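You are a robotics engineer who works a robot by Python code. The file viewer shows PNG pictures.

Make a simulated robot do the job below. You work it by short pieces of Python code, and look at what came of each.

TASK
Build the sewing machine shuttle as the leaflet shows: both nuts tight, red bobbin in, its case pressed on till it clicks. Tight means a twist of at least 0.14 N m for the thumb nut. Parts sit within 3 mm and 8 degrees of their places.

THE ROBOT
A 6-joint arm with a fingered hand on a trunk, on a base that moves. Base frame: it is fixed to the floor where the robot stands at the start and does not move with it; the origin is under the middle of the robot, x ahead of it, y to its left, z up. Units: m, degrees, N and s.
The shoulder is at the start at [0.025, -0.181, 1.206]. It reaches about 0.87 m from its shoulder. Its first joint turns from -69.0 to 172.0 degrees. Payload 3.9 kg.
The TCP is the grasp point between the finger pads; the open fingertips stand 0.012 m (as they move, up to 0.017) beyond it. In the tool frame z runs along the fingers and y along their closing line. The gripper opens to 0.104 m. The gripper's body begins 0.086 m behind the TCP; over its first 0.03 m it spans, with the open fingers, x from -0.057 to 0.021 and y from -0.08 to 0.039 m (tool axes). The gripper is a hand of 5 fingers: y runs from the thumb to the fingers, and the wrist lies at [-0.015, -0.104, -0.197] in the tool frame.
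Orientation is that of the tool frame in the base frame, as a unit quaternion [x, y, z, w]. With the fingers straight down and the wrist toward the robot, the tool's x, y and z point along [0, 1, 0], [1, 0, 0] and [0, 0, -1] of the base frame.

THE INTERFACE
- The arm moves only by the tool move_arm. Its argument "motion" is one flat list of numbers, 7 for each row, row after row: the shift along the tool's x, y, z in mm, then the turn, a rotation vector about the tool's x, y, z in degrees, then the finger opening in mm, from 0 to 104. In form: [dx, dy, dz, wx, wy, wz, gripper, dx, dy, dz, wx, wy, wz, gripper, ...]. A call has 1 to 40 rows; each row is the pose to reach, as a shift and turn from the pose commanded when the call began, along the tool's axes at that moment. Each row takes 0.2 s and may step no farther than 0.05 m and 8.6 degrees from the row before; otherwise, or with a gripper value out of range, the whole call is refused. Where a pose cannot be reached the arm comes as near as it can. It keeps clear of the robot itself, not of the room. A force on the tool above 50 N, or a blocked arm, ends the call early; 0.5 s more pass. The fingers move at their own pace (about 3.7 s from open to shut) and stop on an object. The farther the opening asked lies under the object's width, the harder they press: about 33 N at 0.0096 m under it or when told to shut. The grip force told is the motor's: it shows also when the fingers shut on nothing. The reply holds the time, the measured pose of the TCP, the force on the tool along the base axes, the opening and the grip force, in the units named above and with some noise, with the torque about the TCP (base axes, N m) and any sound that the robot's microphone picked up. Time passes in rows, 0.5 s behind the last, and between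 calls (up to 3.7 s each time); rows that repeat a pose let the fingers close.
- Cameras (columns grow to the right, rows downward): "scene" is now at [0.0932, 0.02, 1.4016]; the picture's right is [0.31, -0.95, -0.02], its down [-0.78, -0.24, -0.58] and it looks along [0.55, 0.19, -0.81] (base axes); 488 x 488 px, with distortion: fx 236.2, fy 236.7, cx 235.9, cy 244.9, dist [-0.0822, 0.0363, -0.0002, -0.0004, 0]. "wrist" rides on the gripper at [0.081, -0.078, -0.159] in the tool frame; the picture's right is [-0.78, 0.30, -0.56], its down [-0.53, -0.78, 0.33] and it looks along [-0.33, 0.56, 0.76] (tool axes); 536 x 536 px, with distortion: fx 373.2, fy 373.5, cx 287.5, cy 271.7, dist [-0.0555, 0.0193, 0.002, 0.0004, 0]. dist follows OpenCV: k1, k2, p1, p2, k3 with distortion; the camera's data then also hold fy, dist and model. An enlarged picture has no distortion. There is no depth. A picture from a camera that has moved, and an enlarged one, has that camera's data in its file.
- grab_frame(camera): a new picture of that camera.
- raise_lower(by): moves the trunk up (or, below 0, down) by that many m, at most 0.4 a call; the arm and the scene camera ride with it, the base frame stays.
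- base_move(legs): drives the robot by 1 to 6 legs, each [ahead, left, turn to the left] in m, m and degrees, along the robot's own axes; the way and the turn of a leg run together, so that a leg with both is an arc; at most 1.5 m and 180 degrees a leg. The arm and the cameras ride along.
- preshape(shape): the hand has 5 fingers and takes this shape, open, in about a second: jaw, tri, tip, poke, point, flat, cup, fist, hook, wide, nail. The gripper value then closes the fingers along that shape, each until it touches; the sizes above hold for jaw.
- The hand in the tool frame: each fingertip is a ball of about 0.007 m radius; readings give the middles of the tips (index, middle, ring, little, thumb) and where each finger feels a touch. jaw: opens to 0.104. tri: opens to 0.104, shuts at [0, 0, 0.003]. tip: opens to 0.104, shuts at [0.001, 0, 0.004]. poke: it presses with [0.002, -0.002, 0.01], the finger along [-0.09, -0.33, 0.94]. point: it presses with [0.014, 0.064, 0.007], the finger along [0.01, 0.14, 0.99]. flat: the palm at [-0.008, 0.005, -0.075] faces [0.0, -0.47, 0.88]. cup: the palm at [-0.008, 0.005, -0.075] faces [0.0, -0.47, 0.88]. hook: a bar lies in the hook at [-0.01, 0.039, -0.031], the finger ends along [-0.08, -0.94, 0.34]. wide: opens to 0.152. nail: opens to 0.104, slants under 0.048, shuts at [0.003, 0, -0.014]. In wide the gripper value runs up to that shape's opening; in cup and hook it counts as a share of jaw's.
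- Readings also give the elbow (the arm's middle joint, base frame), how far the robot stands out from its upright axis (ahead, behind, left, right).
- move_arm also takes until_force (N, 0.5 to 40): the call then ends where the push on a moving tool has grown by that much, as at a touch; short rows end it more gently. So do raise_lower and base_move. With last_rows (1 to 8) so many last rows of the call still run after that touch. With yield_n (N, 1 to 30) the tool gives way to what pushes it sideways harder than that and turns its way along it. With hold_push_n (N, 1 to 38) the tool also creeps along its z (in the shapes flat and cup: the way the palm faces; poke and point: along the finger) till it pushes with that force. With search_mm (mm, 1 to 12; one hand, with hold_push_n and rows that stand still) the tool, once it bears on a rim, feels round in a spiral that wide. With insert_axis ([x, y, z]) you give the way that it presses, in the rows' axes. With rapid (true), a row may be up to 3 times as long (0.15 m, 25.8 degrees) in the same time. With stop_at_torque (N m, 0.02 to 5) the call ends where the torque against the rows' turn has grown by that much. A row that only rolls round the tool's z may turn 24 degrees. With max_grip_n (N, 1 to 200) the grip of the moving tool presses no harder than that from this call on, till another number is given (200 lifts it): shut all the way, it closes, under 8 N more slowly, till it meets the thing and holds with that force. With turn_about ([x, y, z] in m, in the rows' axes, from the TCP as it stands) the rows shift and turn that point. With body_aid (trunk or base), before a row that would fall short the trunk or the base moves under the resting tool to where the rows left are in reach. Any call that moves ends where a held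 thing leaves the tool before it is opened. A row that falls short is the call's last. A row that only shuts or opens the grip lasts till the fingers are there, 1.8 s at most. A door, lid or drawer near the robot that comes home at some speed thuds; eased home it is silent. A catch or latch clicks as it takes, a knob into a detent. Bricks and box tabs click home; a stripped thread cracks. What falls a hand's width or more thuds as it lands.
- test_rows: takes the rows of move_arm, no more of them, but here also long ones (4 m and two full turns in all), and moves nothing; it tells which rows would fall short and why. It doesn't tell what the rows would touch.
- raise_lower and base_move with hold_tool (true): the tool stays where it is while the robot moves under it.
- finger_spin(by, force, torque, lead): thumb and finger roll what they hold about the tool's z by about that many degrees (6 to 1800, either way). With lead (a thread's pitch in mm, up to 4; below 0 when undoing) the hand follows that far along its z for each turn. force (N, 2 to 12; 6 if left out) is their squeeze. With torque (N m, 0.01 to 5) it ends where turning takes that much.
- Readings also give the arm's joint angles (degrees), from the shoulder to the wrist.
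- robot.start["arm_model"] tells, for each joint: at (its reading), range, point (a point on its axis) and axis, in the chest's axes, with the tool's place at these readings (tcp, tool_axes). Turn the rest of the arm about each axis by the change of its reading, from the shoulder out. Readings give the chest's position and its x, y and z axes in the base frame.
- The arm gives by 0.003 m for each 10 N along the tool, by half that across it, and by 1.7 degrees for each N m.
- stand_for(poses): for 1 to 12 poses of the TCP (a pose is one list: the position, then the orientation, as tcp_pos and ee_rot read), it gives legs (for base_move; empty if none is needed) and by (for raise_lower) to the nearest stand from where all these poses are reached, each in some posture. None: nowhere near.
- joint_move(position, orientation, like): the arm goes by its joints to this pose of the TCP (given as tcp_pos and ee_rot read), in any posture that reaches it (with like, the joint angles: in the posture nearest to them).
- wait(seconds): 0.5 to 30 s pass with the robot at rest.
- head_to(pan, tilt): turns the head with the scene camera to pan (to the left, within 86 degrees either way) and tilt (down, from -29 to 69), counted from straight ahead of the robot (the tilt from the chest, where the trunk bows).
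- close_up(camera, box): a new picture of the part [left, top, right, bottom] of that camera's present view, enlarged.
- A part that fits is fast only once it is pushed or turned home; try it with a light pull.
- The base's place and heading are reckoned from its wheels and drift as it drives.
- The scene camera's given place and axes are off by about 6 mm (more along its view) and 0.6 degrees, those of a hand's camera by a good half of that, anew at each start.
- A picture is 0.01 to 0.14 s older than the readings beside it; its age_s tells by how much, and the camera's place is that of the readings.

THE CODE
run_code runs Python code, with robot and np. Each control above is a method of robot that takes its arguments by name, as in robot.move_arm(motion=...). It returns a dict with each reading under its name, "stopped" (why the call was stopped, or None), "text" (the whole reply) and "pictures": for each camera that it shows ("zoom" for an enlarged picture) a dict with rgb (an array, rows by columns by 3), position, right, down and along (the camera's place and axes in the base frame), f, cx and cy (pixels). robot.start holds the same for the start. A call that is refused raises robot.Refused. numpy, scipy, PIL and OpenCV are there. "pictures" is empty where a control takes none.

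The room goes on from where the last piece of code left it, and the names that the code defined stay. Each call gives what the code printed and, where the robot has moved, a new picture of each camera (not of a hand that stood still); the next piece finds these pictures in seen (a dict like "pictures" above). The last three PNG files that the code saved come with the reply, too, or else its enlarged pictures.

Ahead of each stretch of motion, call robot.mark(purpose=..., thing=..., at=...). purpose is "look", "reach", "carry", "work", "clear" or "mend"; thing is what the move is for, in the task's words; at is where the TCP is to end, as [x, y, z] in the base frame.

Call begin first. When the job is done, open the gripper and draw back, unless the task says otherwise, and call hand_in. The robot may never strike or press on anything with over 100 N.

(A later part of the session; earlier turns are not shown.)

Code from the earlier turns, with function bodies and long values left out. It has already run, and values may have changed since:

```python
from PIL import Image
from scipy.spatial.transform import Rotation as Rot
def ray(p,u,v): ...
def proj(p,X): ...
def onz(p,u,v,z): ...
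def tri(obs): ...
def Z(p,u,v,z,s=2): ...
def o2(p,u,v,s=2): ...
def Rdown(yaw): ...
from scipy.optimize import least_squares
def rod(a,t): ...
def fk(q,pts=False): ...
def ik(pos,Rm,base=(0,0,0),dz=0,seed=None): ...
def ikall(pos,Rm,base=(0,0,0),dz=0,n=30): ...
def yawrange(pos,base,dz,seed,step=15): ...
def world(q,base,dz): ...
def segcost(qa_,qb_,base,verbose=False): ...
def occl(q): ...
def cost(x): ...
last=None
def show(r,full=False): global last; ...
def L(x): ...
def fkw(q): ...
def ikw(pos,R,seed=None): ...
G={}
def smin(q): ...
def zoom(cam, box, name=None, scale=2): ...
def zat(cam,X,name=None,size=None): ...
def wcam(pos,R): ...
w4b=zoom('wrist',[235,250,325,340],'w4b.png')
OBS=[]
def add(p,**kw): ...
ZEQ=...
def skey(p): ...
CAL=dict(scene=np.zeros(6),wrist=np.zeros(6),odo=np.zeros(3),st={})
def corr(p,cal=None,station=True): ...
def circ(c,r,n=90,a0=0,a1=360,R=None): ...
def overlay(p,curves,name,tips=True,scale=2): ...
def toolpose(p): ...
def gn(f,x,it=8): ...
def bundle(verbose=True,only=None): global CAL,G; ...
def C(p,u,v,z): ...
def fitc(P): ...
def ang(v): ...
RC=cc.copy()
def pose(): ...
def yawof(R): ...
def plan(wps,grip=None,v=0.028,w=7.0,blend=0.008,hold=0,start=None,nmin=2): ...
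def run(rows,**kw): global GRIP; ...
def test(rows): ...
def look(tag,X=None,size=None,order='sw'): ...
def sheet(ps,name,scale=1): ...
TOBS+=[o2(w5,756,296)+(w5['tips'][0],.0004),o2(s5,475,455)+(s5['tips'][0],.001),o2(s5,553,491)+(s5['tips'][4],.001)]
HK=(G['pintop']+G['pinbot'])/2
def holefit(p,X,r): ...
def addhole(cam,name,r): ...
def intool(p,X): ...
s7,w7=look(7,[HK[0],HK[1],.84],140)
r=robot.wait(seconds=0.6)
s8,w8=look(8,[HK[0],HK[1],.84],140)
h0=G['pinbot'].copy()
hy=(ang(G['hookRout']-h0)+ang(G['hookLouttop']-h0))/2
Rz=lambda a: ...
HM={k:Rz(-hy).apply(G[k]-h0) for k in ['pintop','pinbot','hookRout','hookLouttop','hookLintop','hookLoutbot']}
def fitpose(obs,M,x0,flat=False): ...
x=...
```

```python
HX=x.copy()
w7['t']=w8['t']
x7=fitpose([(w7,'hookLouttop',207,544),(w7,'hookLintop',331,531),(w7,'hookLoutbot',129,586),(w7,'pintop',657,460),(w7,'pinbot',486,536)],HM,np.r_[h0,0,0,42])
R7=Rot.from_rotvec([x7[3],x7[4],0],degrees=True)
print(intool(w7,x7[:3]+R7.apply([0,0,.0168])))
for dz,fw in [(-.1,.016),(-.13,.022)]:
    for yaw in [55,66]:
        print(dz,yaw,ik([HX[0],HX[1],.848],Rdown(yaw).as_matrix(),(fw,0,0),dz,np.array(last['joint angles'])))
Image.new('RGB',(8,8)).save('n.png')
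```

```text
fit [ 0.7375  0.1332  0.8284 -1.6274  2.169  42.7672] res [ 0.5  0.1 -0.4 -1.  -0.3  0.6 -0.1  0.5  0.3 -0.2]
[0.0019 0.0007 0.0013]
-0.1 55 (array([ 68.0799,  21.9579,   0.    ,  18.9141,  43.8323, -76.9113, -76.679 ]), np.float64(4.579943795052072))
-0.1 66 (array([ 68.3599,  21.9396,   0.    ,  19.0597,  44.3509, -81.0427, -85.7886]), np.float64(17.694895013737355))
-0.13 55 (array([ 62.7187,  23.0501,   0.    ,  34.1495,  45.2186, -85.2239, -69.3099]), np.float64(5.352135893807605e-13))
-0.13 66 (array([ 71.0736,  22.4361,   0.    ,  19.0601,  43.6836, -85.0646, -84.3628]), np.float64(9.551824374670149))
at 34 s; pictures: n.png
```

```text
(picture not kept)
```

```python
def vpose(p):
    """tool pose with the picture's own (station) correction"""
    o,R=toolpose(p);a=corr(p,station=False);b=corr(p)
    Ma=np.array([a['right'],a['down'],a['along']]).T;Mb=np.array([b['right'],b['down'],b['along']]).T
    D=Mb@np.linalg.inv(Ma);return b['position']+D@(o-a['position']),Rot.from_matrix(D)*R
def intool(p,X):
    o,R=vpose(p);return R.inv().apply(np.array(X)-o)
RH=Rdown(63)*Rot.from_euler('y',-24,degrees=True)
gp=np.array([HX[0],HX[1],G['pintop'][2]-.0058])
t=gp-RH.apply([.0004,.0007,.004]);print(t,ikw(t,RH))
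print(ikw([RC[0],RC[1],.88],Rz(-61)*RH))
p0,R0_=pose()
rows=plan([(p0+[0,0,.022],None),(t+[0,0,.02],RH)],lambda s:0 if s<.15 else 13,v=.009,w=6.5,blend=.004)
if 'every row' in test(rows):
    robot.mark(purpose='mend',thing='shuttle hook',at=L(t))
    r=run(rows,max_grip_n=5)
    s9,w9=look(9,[HX[0],HX[1],.845],140)
```

```text
[0.7486 0.1288 0.8485] (array([ 47.7995,  20.0665,   0.    ,  36.6553,  49.2139, -58.8585, -94.921 ]), np.float64(3.716943436732539e-13))
(array([ 16.4352,  -2.9934,   0.    ,  87.8323, -24.9743, -66.4591,  -4.3347]), np.float64(2.9985058754793105e-13))
every row is in reach
fingertips at the last pose, as now bent (base frame): [[0.749, 0.133, 0.868], [0.736, 0.132, 0.92], [0.745, 0.124, 0.934], [0.751, 0.119, 0.944], [0.752, 0.124, 0.873]]
t: 37.2
tcp_pos: [0.7477, 0.1308, 0.8708]
ee_rot: [0.228, 0.951, -0.046, 0.202]
wrist_force: [-0.4, 0.4, -0.2]
torque: [0.01, -0.03, 0.01]
grip_width: 0.013
gripper_force: 0.0
fingertips: [[0.0008, 0.0155, 0.004], [-0.0093, -0.0041, -0.046], [-0.0251, -0.0066, -0.0558], [-0.037, -0.0075, -0.062], [-0.0005, -0.0145, 0.0028]]
joint angles: [43.3, 20.8, 0.0, 48.9, 47.5, -63.8, -87.9]
joints allow a turn about the tool's z of: [160.0, -10.0]
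stopped: None
pose [0.7484 0.1304 0.8701] yaw 63.2 z [ 0.3638 -0.181  -0.9137]
at 37 s; pictures: scene, wrist, s9.png, w9.png
```

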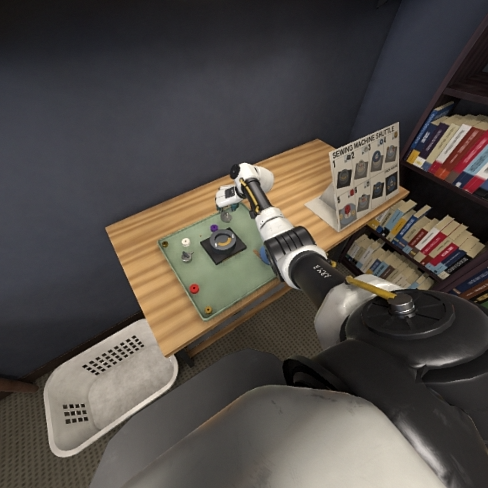

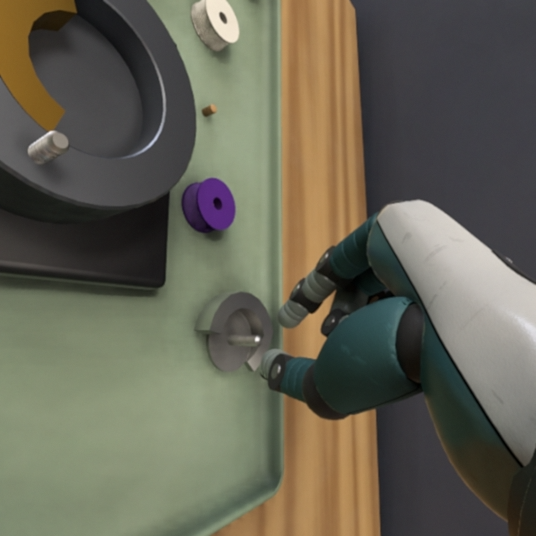

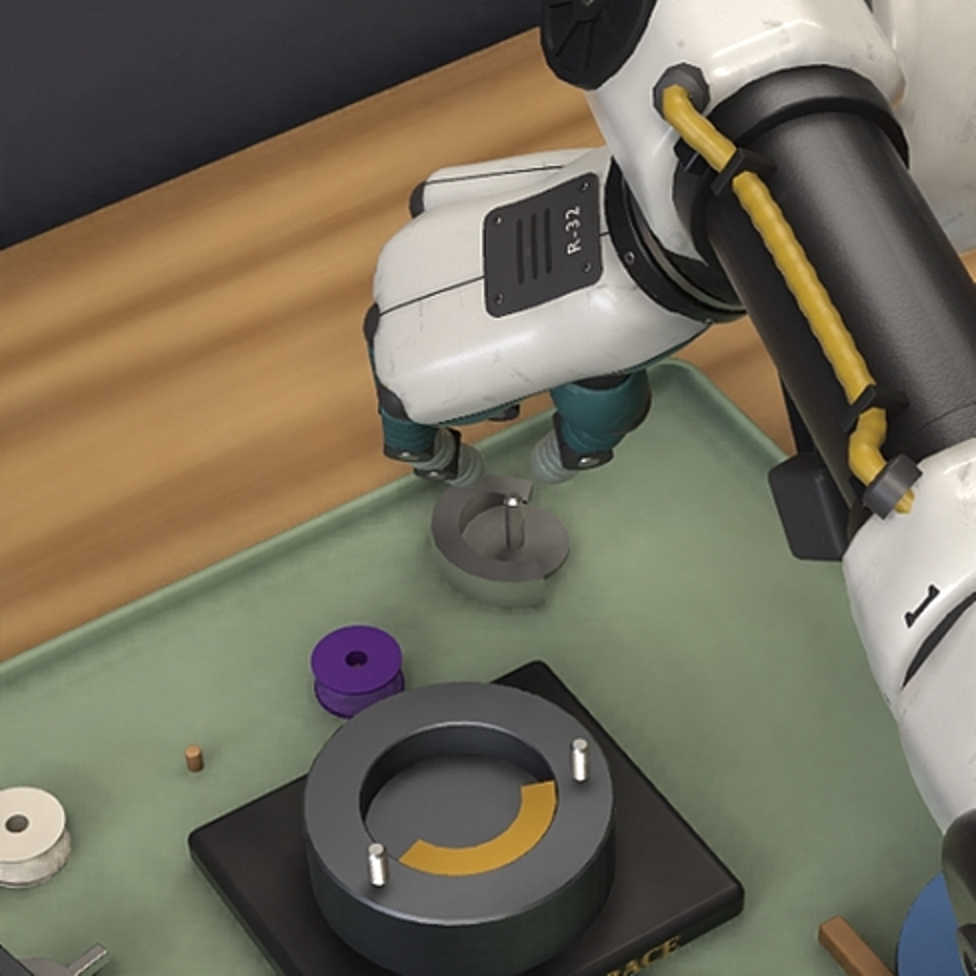

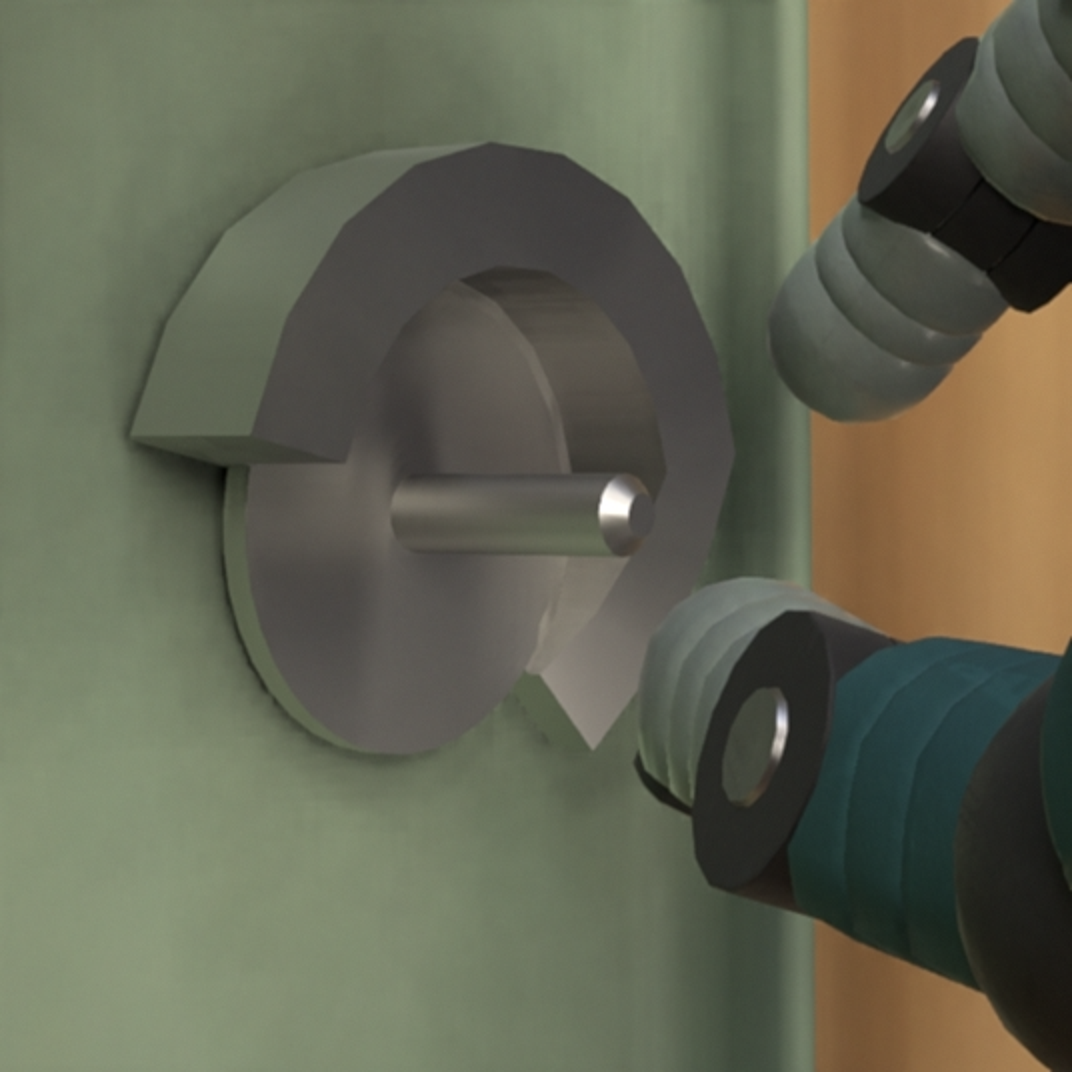

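```python
addhole('wrist','purple',.00354);addhole('wrist','white',.00354)
w9r=zat('wrist',(G['sRtop']+G['drvRin'])/2);overlay(w9r,[[G['sRtop']],[G['drvRin']]],'a1.png',tips=False)
w9l=zat('wrist',G['drvLin']);overlay(w9l,[[G['drvLin']]],'a2.png',tips=False)
```

```text
purple [0.39 0.91 0.  ] 3.55 0.016 True
white [0.11 1.11 0.  ] 3.52 0.025 True
at 37 s; pictures: a1.png, a2.png
```

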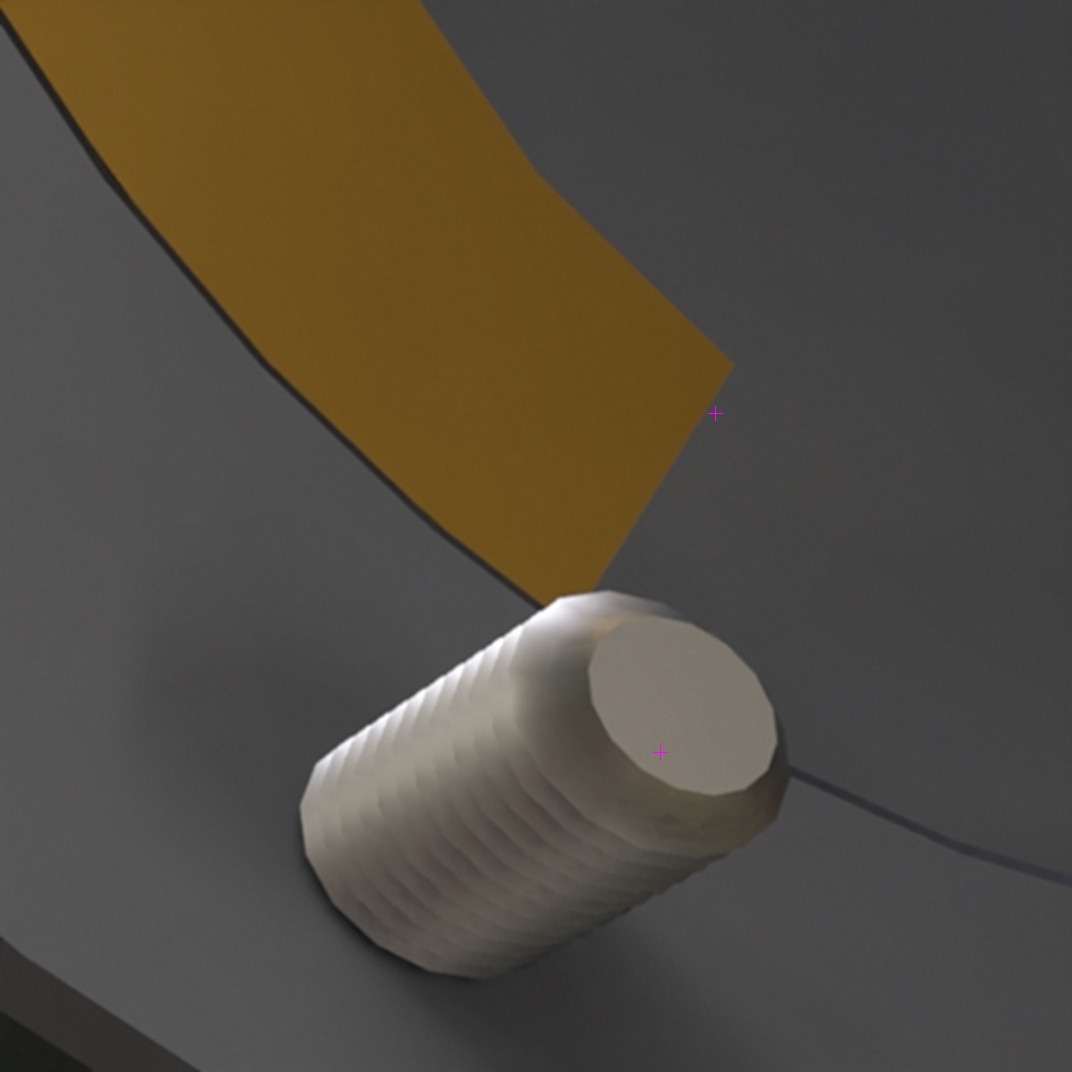

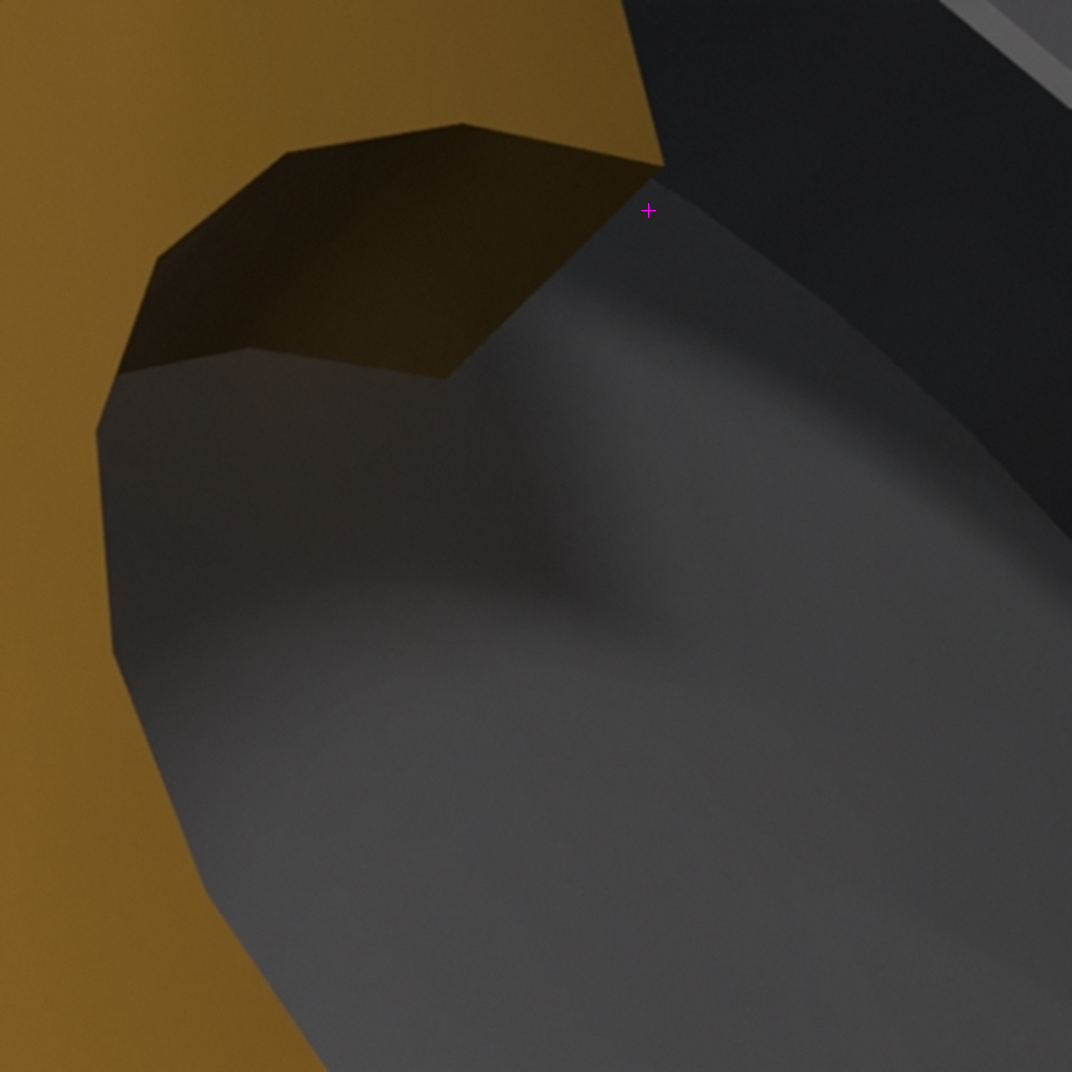

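```python
bundle.__code__=bundle.__code__.replace(co_consts=tuple(0.0009 if (isinstance(c,float) and c==0.0005) else c for c in bundle.__code__.co_consts))
add(w9r,sRtop=(683,704),drvRin=(734,366));add(w9l,drvLin=(664,165))
add(w9,p2top=(641,514),p2bot=(414,513),h2Lo=(252,436),h2Li=(347,461),h2Lb=(131,437),h2R=(593,751))
add(s9,p2top=(511,499),purple=(357,658),sLtop=(376,849),sRtop=(580,744),white=(17,823),h2Lo=(546,586),h2R=(531,483))
TOBS+=[o2(w9,862,329)+(w9['tips'][0],.0004)]
bundle(only=['p2top','p2bot','h2Lb','sRtop','sLtop','drvRin'])
FLOOR=G['h2Lb'][2]
HX=fitpose([(w9,'hookLouttop',252,436),(w9,'hookLintop',347,461),(w9,'hookLoutbot',131,437),(w9,'hookRout',593,751),(w9,'pintop',641,514),(w9,'pinbot',414,513)],HM,np.r_[HX[:2],FLOOR,0,0,66],True)
gp=np.array([HX[0],HX[1],FLOOR+.0238-.0053])
t=gp-RH.apply([.0006,.0028,.0036]);print(t,vpose(w9)[0])
rows=plan([(t,RH)],v=.006,start=vpose(w9));print(rows[-1])
if np.linalg.norm((t-vpose(w9)[0])[:2])<.006:
    r=run(rows,until_force=3)
    s10,w10=look(10,[HX[0],HX[1],.842],140)
```

```text
cost 122.22648741635268 183
scene [-0.2141  1.7921  6.3589] [ 0.5294 -0.5098  0.0231]
wrist [-2.4542  1.0905 -2.9732] [0.1702 0.1734 0.2614]
odo [-0.0026  0.0048 -0.0034] max station 0.8
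sLtop [0.6159 0.2421 0.882 ] [0.5 0.4 0.6]
sRtop [0.6218 0.1732 0.8819] [0.5 0.4 0.6]
drvRin [0.6265 0.1905 0.8679] [0.5 0.4 0.6]
p2top [0.7521 0.1288 0.8495] [1.5 0.4 1.3]
big [('sRtop', ('wrist', 7.5), array([-0.5,  3.1])), ('h2Lo', ('scene', 37.2), array([-0.5, -4. ]))]
tips [ 0.2 -1.2 -0.4  0.6  0.5  1.2 -0.2  0.   0.3  2.1  1.1 -0.7 -0.3 -0.4  0.  -1.9]
Traceback (most recent call last):
  File "code37", line 8, in <module>
    FLOOR=G['h2Lb'][2]
          ~^^^^^^^^
KeyError: 'h2Lb'
at 37 s; pictures: none, as the robot has not moved
```

```python
OBS=[o for o in OBS if o[0]!='h2Lo'];ZEQ+=[('p2top','pintop',0),('h2R','hookRout',0)]
bundle(only=['p2top','hookLoutbot','sRtop','sLtop','drvRin'])
FLOOR=G['hookLoutbot'][2]
HX=fitpose([(w9,'hookLouttop',252,436),(w9,'hookLintop',347,461),(w9,'hookLoutbot',131,437),(w9,'hookRout',593,751),(w9,'pintop',641,514),(w9,'pinbot',414,513)],HM,np.r_[HX[:2],FLOOR,0,0,66],True)
gp=np.array([HX[0],HX[1],FLOOR+.0238-.0053])
t=gp-RH.apply([.0006,.0028,.0036]);print(t,vpose(w9)[0])
rows=plan([(t,RH)],v=.006,start=vpose(w9));print(rows[-1])
if np.linalg.norm((t-vpose(w9)[0])[:2])<.006:
    r=run(rows,until_force=3)
    s10,w10=look(10,[HX[0],HX[1],.842],140)
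```

```text
cost 105.51764375451279 184
scene [-0.4303  1.5763  6.3304] [ 0.5113 -0.4929  0.0407]
wrist [-2.4892  1.0757 -2.977 ] [0.1692 0.1825 0.2479]
odo [-0.0026  0.0046 -0.0032] max station 0.9
sLtop [0.6159 0.2421 0.882 ] [0.5 0.4 0.6]
sRtop [0.6218 0.1732 0.8819] [0.5 0.4 0.6]
hookLoutbot [0.7165 0.1501 0.8269] [0.6 0.4 0.7]
drvRin [0.6265 0.1905 0.8679] [0.5 0.4 0.6]
p2top [0.7507 0.1288 0.8507] [0.8 0.4 0.7]
big [('sRtop', ('wrist', 7.5), array([-0.5,  3.1]))]
tips [ 0.2 -1.2 -0.4  0.6  0.4  1.2 -0.2  0.   0.3  2.1  1.  -0.7 -0.4 -0.4  0.  -1.8]
fit [ 0.7504  0.1289  0.8269 -0.0236 -0.0024 66.3783] res [ 1.  -0.4 -0.1  0.5 -1.   0.2 -0.3  0.1 -0.9  0.7  1.3 -1.1  0.  -0.2 -0. ]
[0.7483 0.1268 0.849 ] [0.7486 0.1298 0.8696]
[ 7.3515 -2.8744 19.327   0.2934  0.0005  0.0741 13.    ]
t: 38.9
tcp_pos: [0.7478, 0.1263, 0.8507]
ee_rot: [0.231, 0.951, -0.05, 0.2]
wrist_force: [1.0, -0.4, 0.7]
torque: [0.01, -0.02, -0.02]
grip_width: 0.013
gripper_force: 0.1
fingertips: [[0.0008, 0.0155, 0.004], [-0.0093, -0.0041, -0.046], [-0.0251, -0.0066, -0.0558], [-0.037, -0.0075, -0.062], [-0.0005, -0.0145, 0.0028]]
joint angles: [45.3, 20.4, 0.0, 41.8, 48.4, -60.5, -91.9]
joints allow a turn about the tool's z of: [150.0, 0.0]
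stopped: None
pose [0.7471 0.1259 0.8481] yaw 62.89 z [ 0.3601 -0.1845 -0.9145]
at 39 s; pictures: scene, wrist, s10.png, w10.png
```

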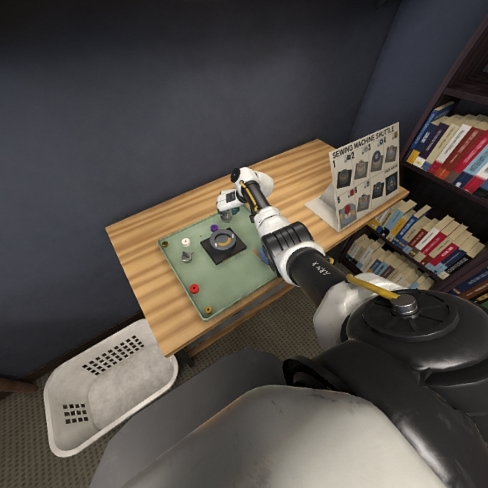

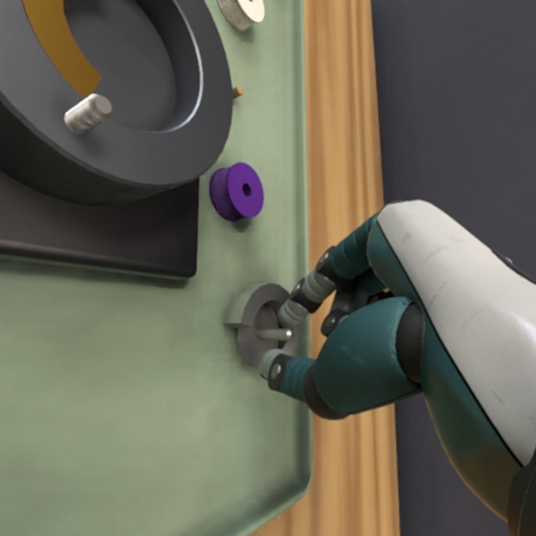

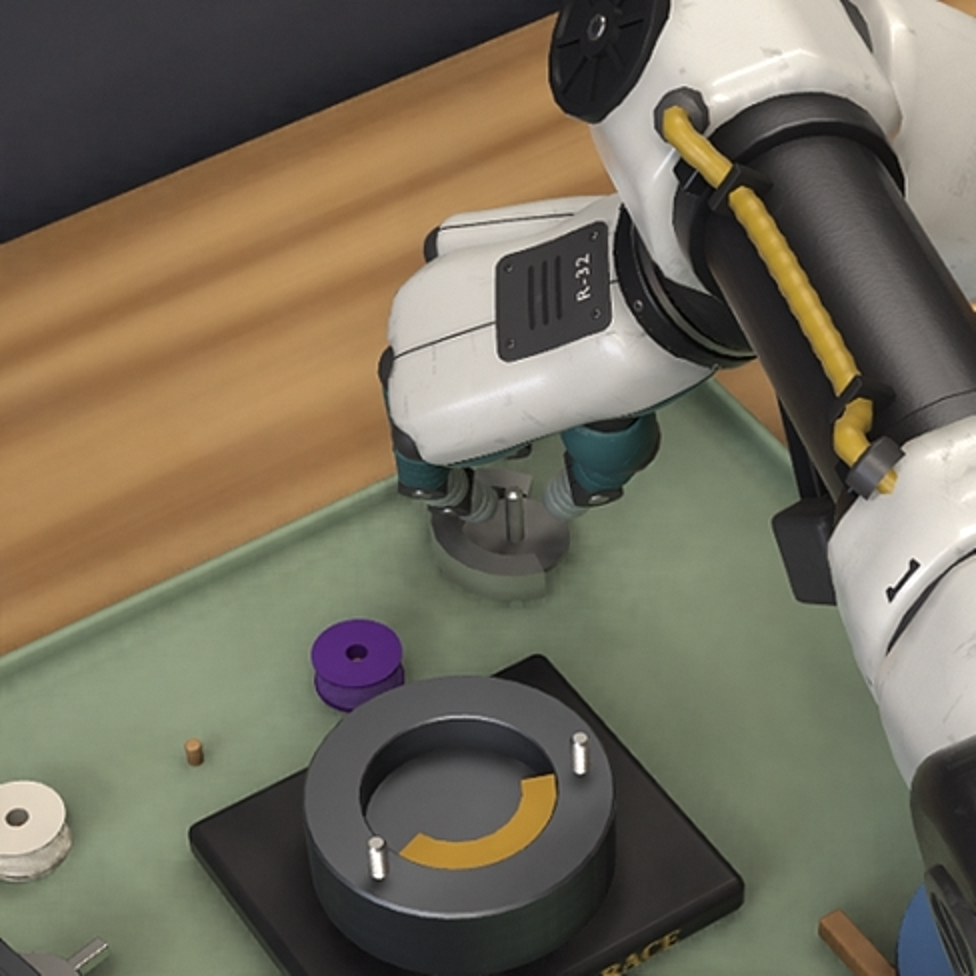

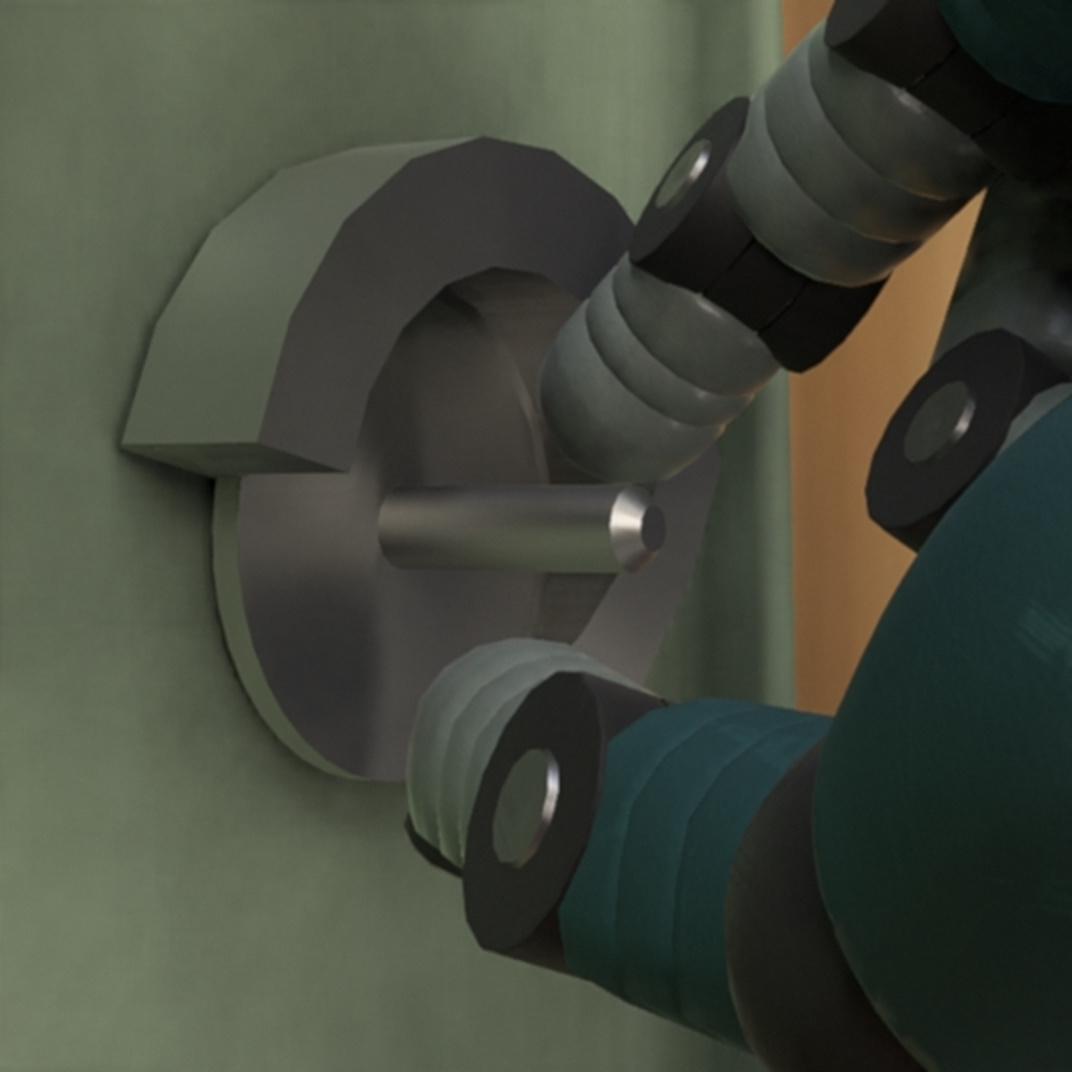

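```python
def resect(obs,verbose=True):
    """obs: (world point, picture, u, v) at native pixel scale; all from one station"""
    key=skey(obs[0][1]);sg=np.r_[[.001]*3,np.radians([.1]*3)]
    def f(x):
        CAL['st'][key]=x*sg
        return np.r_[np.concatenate([(proj(corr(p),X)-(u,v))/1.0 for X,p,u,v in obs]),x]
    s=least_squares(f,np.zeros(6));f(s.x)
    if verbose: print('resect',s.x.round(2),'res',s.fun[:-6].round(1))
def hobs(cam,name,r=.00354):
    p=zat(cam,G[name]);X,rf,sd,uv=holefit(p,G[name],r)
    ok=abs(rf-r)<.0004 and sd<.12
    if not ok: print('bad',name,rf,sd)
    return [(G[name],p,uv[0],uv[1])] if ok else []
HW={k:HX[:3]+Rz(HX[5]).apply(v) for k,v in HM.items()}
resect([(HW[k],)+o2(w10,u,v) for k,u,v in [('hookLouttop',260,443),('hookLintop',351,472),('hookLoutbot',121,445),('pintop',653,528),('pinbot',400,527)]]+hobs('wrist','purple'))
o,R=vpose(w10);print(o)
tz=(o+R.apply([0,0,.0036]))[2];print('tips below pin top',HW['pintop'][2]-tz, intool(w10,[HX[0],HX[1],tz]))
Image.new('RGB',(8,8)).save('n.png')
```

```text
resect [ 1.23 -0.32  0.71  0.1   0.54  0.43] res [ 0.5 -0.4 -0.  -0.2 -0.5  0.5 -1.3  0.5  1.1 -0.3  0.3 -0. ]
[0.7484 0.1264 0.8488]
tips below pin top 0.005196400625241848 [0.0007 0.0031 0.0033]
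at 39 s; pictures: n.png
```

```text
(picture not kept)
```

```python
r=run([[0,1.0,0,0,0,0,0],[0,2.2,0,0,0,0,0],[.1,3.0,0,0,0,0,0]]+[[.1,3.0,0,0,0,0,0]]*4,max_grip_n=5)
s11,w11=look(11,[HX[0],HX[1],.842],140)
```

```text
t: 41.0
tcp_pos: [0.7489, 0.1298, 0.8506]
ee_rot: [0.231, 0.951, -0.049, 0.201]
wrist_force: [-0.8, -1.2, 1.2]
mean force: [-0.53, -1.49, 1.21]
torque: [0.01, 0.01, 0.0]
grip_width: 0.0
gripper_force: 4.9
fingertips: [[0.0006, 0.0066, 0.0057], [-0.0088, -0.0032, -0.0574], [-0.0255, -0.0063, -0.0643], [-0.0374, -0.0068, -0.0693], [0.0, -0.0101, 0.0029]]
touch: [[0.0021, 0.0003, 0.0048], -, -, -, [0.0009, -0.0039, 0.003]]
joint angles: [45.6, 20.1, 0.0, 41.5, 48.1, -60.3, -91.9]
joints allow a turn about the tool's z of: [150.0, -10.0]
stopped: None
pose [0.7498 0.1278 0.8495] yaw 62.78 z [ 0.3603 -0.1841 -0.9145]
at 41 s; pictures: scene, wrist, s11.png, w11.png
```

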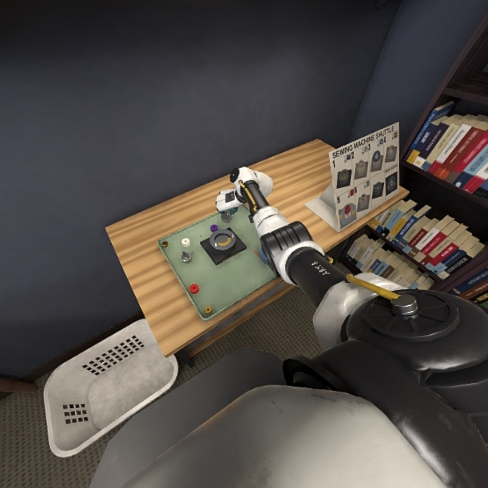

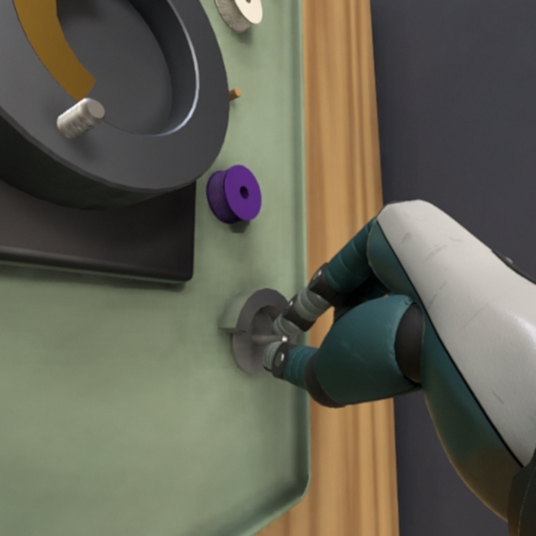

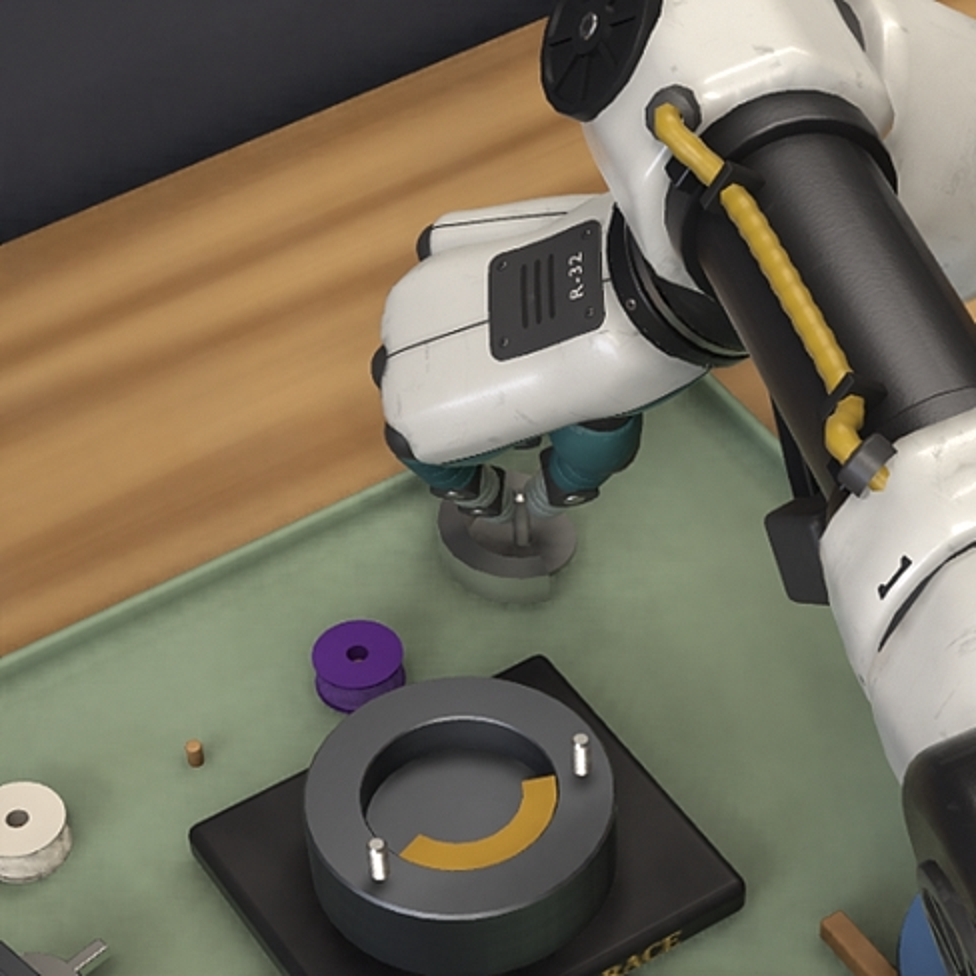

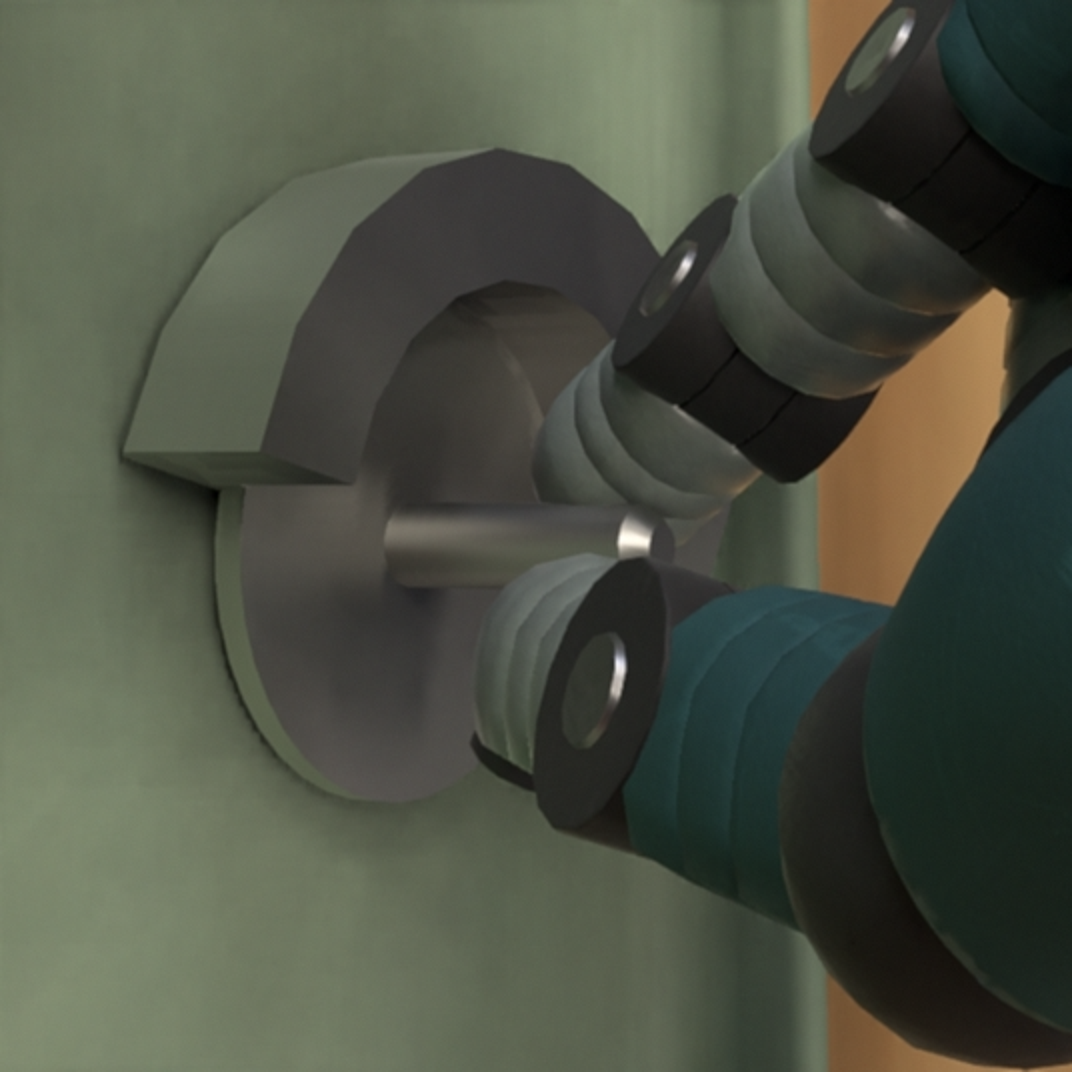

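```python
robot.mark(purpose='carry',thing='shuttle hook',at=L([RC[0],RC[1],.877]))
p0,R0_=pose()
r=run(plan([(p0+[0,0,.016],None)],v=.008))
s12,w12=look(12,pose()[0]-[0,0,.007],140)
```

```text
t: 42.5
tcp_pos: [0.7499, 0.129, 0.8661]
ee_rot: [0.231, 0.951, -0.05, 0.2]
wrist_force: [-0.4, -0.2, -1.5]
torque: [0.01, 0.01, 0.02]
grip_width: 0.0
gripper_force: 5.2
fingertips: [[0.0004, 0.0072, 0.0054], [-0.0088, -0.0032, -0.0574], [-0.0247, -0.0048, -0.0638], [-0.0375, -0.0066, -0.0692], [-0.0005, -0.0073, 0.003]]
touch: [[0.0025, 0.003, 0.0027], -, -, -, [0.0017, -0.0026, 0.0026]]
joint angles: [44.0, 20.5, 0.0, 47.0, 47.2, -62.9, -88.5]
joints allow a turn about the tool's z of: [160.0, -10.0]
stopped: None
pose [0.7488 0.129  0.8653] yaw 62.82 z [ 0.3608 -0.1846 -0.9142]
at 42 s; pictures: scene, wrist, s12.png, w12.png
```

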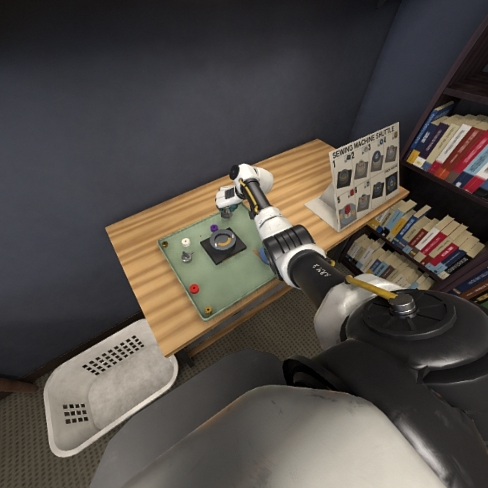

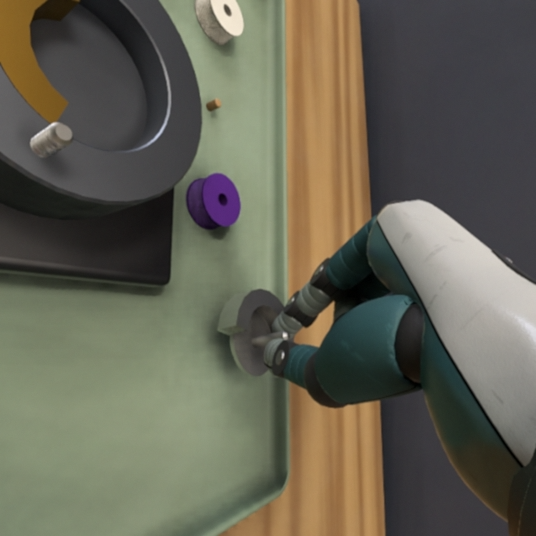

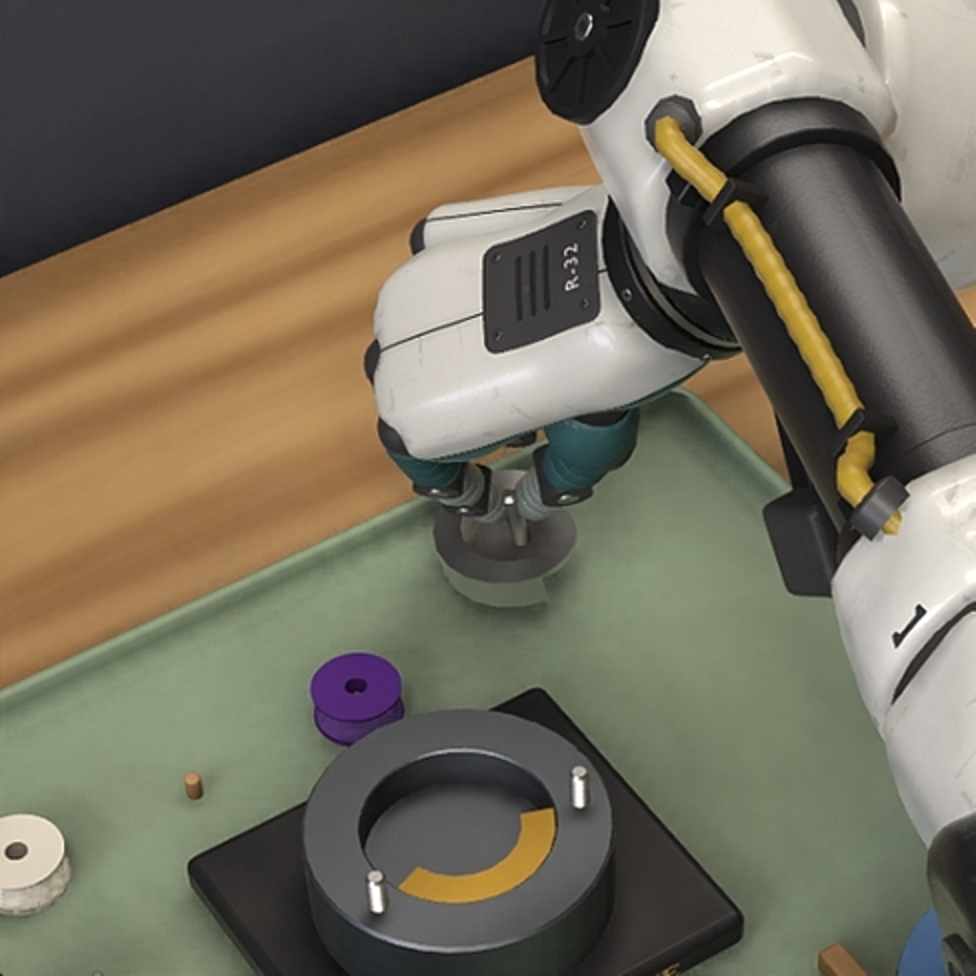

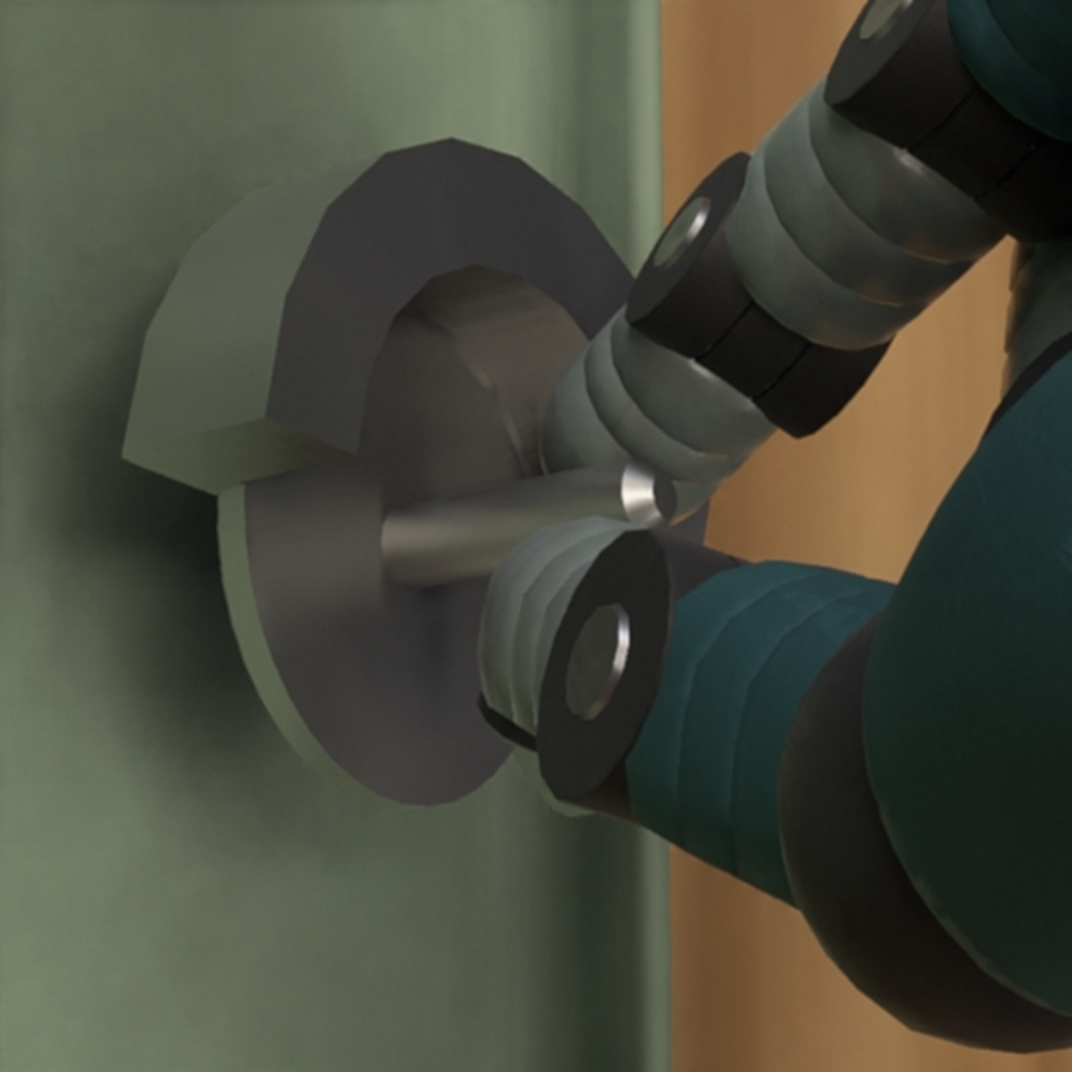

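```python
def hookin(w,obs,x0):
    x=fitpose([(w,)+o for o in obs],HM,x0)
    R=Rot.from_rotvec([x[3],x[4],0],degrees=True)*Rz(x[5])
    print('top',intool(w,x[:3]+R.apply([0,0,.0238]))*1000,'grip',intool(w,x[:3]+R.apply([0,0,.0183]))*1000)
    return x
resect(hobs('wrist','purple')+hobs('wrist','white'))
x12=hookin(w12,[('hookLouttop',268,419),('hookLintop',358,455),('hookLoutbot',122,457),('pintop',665,496),('pinbot',405,548)],HX+[0,0,.016,0,0,0])
x11=hookin(w11,[('hookLouttop',261,452),('hookLintop',354,484),('hookLoutbot',123,454),('pintop',662,547),('pinbot',406,545)],HX)
Image.new('RGB',(8,8)).save('n.png')
```

```text
resect [-0.03  0.23  0.71 -0.29 -0.03 -0.41] res [ 0.2 -0.1 -0.2  0.1]
fit [  0.7471   0.1262   0.8432 -10.5087   2.5763  63.5756] res [ 0.4 -0.1  0.6 -0.1 -0.9  0.1 -0.7  0.1  0.6 -0.1]
top [ 0.9746  0.9598 -2.3217] grip [ 2.9477 -0.0443  2.7131]
fit [ 0.7481  0.1269  0.8275 -0.3785  0.3502 64.614 ] res [ 1.  -0.5  0.5 -0.1 -1.5  0.5 -1.1  0.4  1.1 -0.3]
top [ 0.1837 -1.3634 -2.1271] grip [ 2.4212 -1.418   2.8969]
at 42 s; pictures: n.png
```

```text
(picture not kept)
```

```python
r=robot.wait(seconds=0.5);show(r)
w13=zat('wrist',pose()[0]-[0,0,.007],'w13.png',140)
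```

```text
t: 43.0
tcp_pos: [0.7501, 0.129, 0.8663]
ee_rot: [0.231, 0.951, -0.049, 0.201]
wrist_force: [1.4, 0.4, -0.7]
mean force: [0.07, 0.3, -1.03]
torque: [0.01, 0.03, -0.02]
grip_width: 0.0
gripper_force: 5.8
fingertips: [[0.0004, 0.0072, 0.0054], [-0.0088, -0.0032, -0.0574], [-0.0247, -0.0048, -0.0638], [-0.0375, -0.0066, -0.0692], [-0.0005, -0.0073, 0.003]]
touch: [[0.0018, 0.003, 0.0032], -, -, -, [0.0025, -0.0037, 0.0035]]
joint angles: [44.0, 20.5, 0.0, 47.0, 47.2, -62.9, -88.5]
stopped: None
at 43 s; pictures: scene, wrist, w13.png
```

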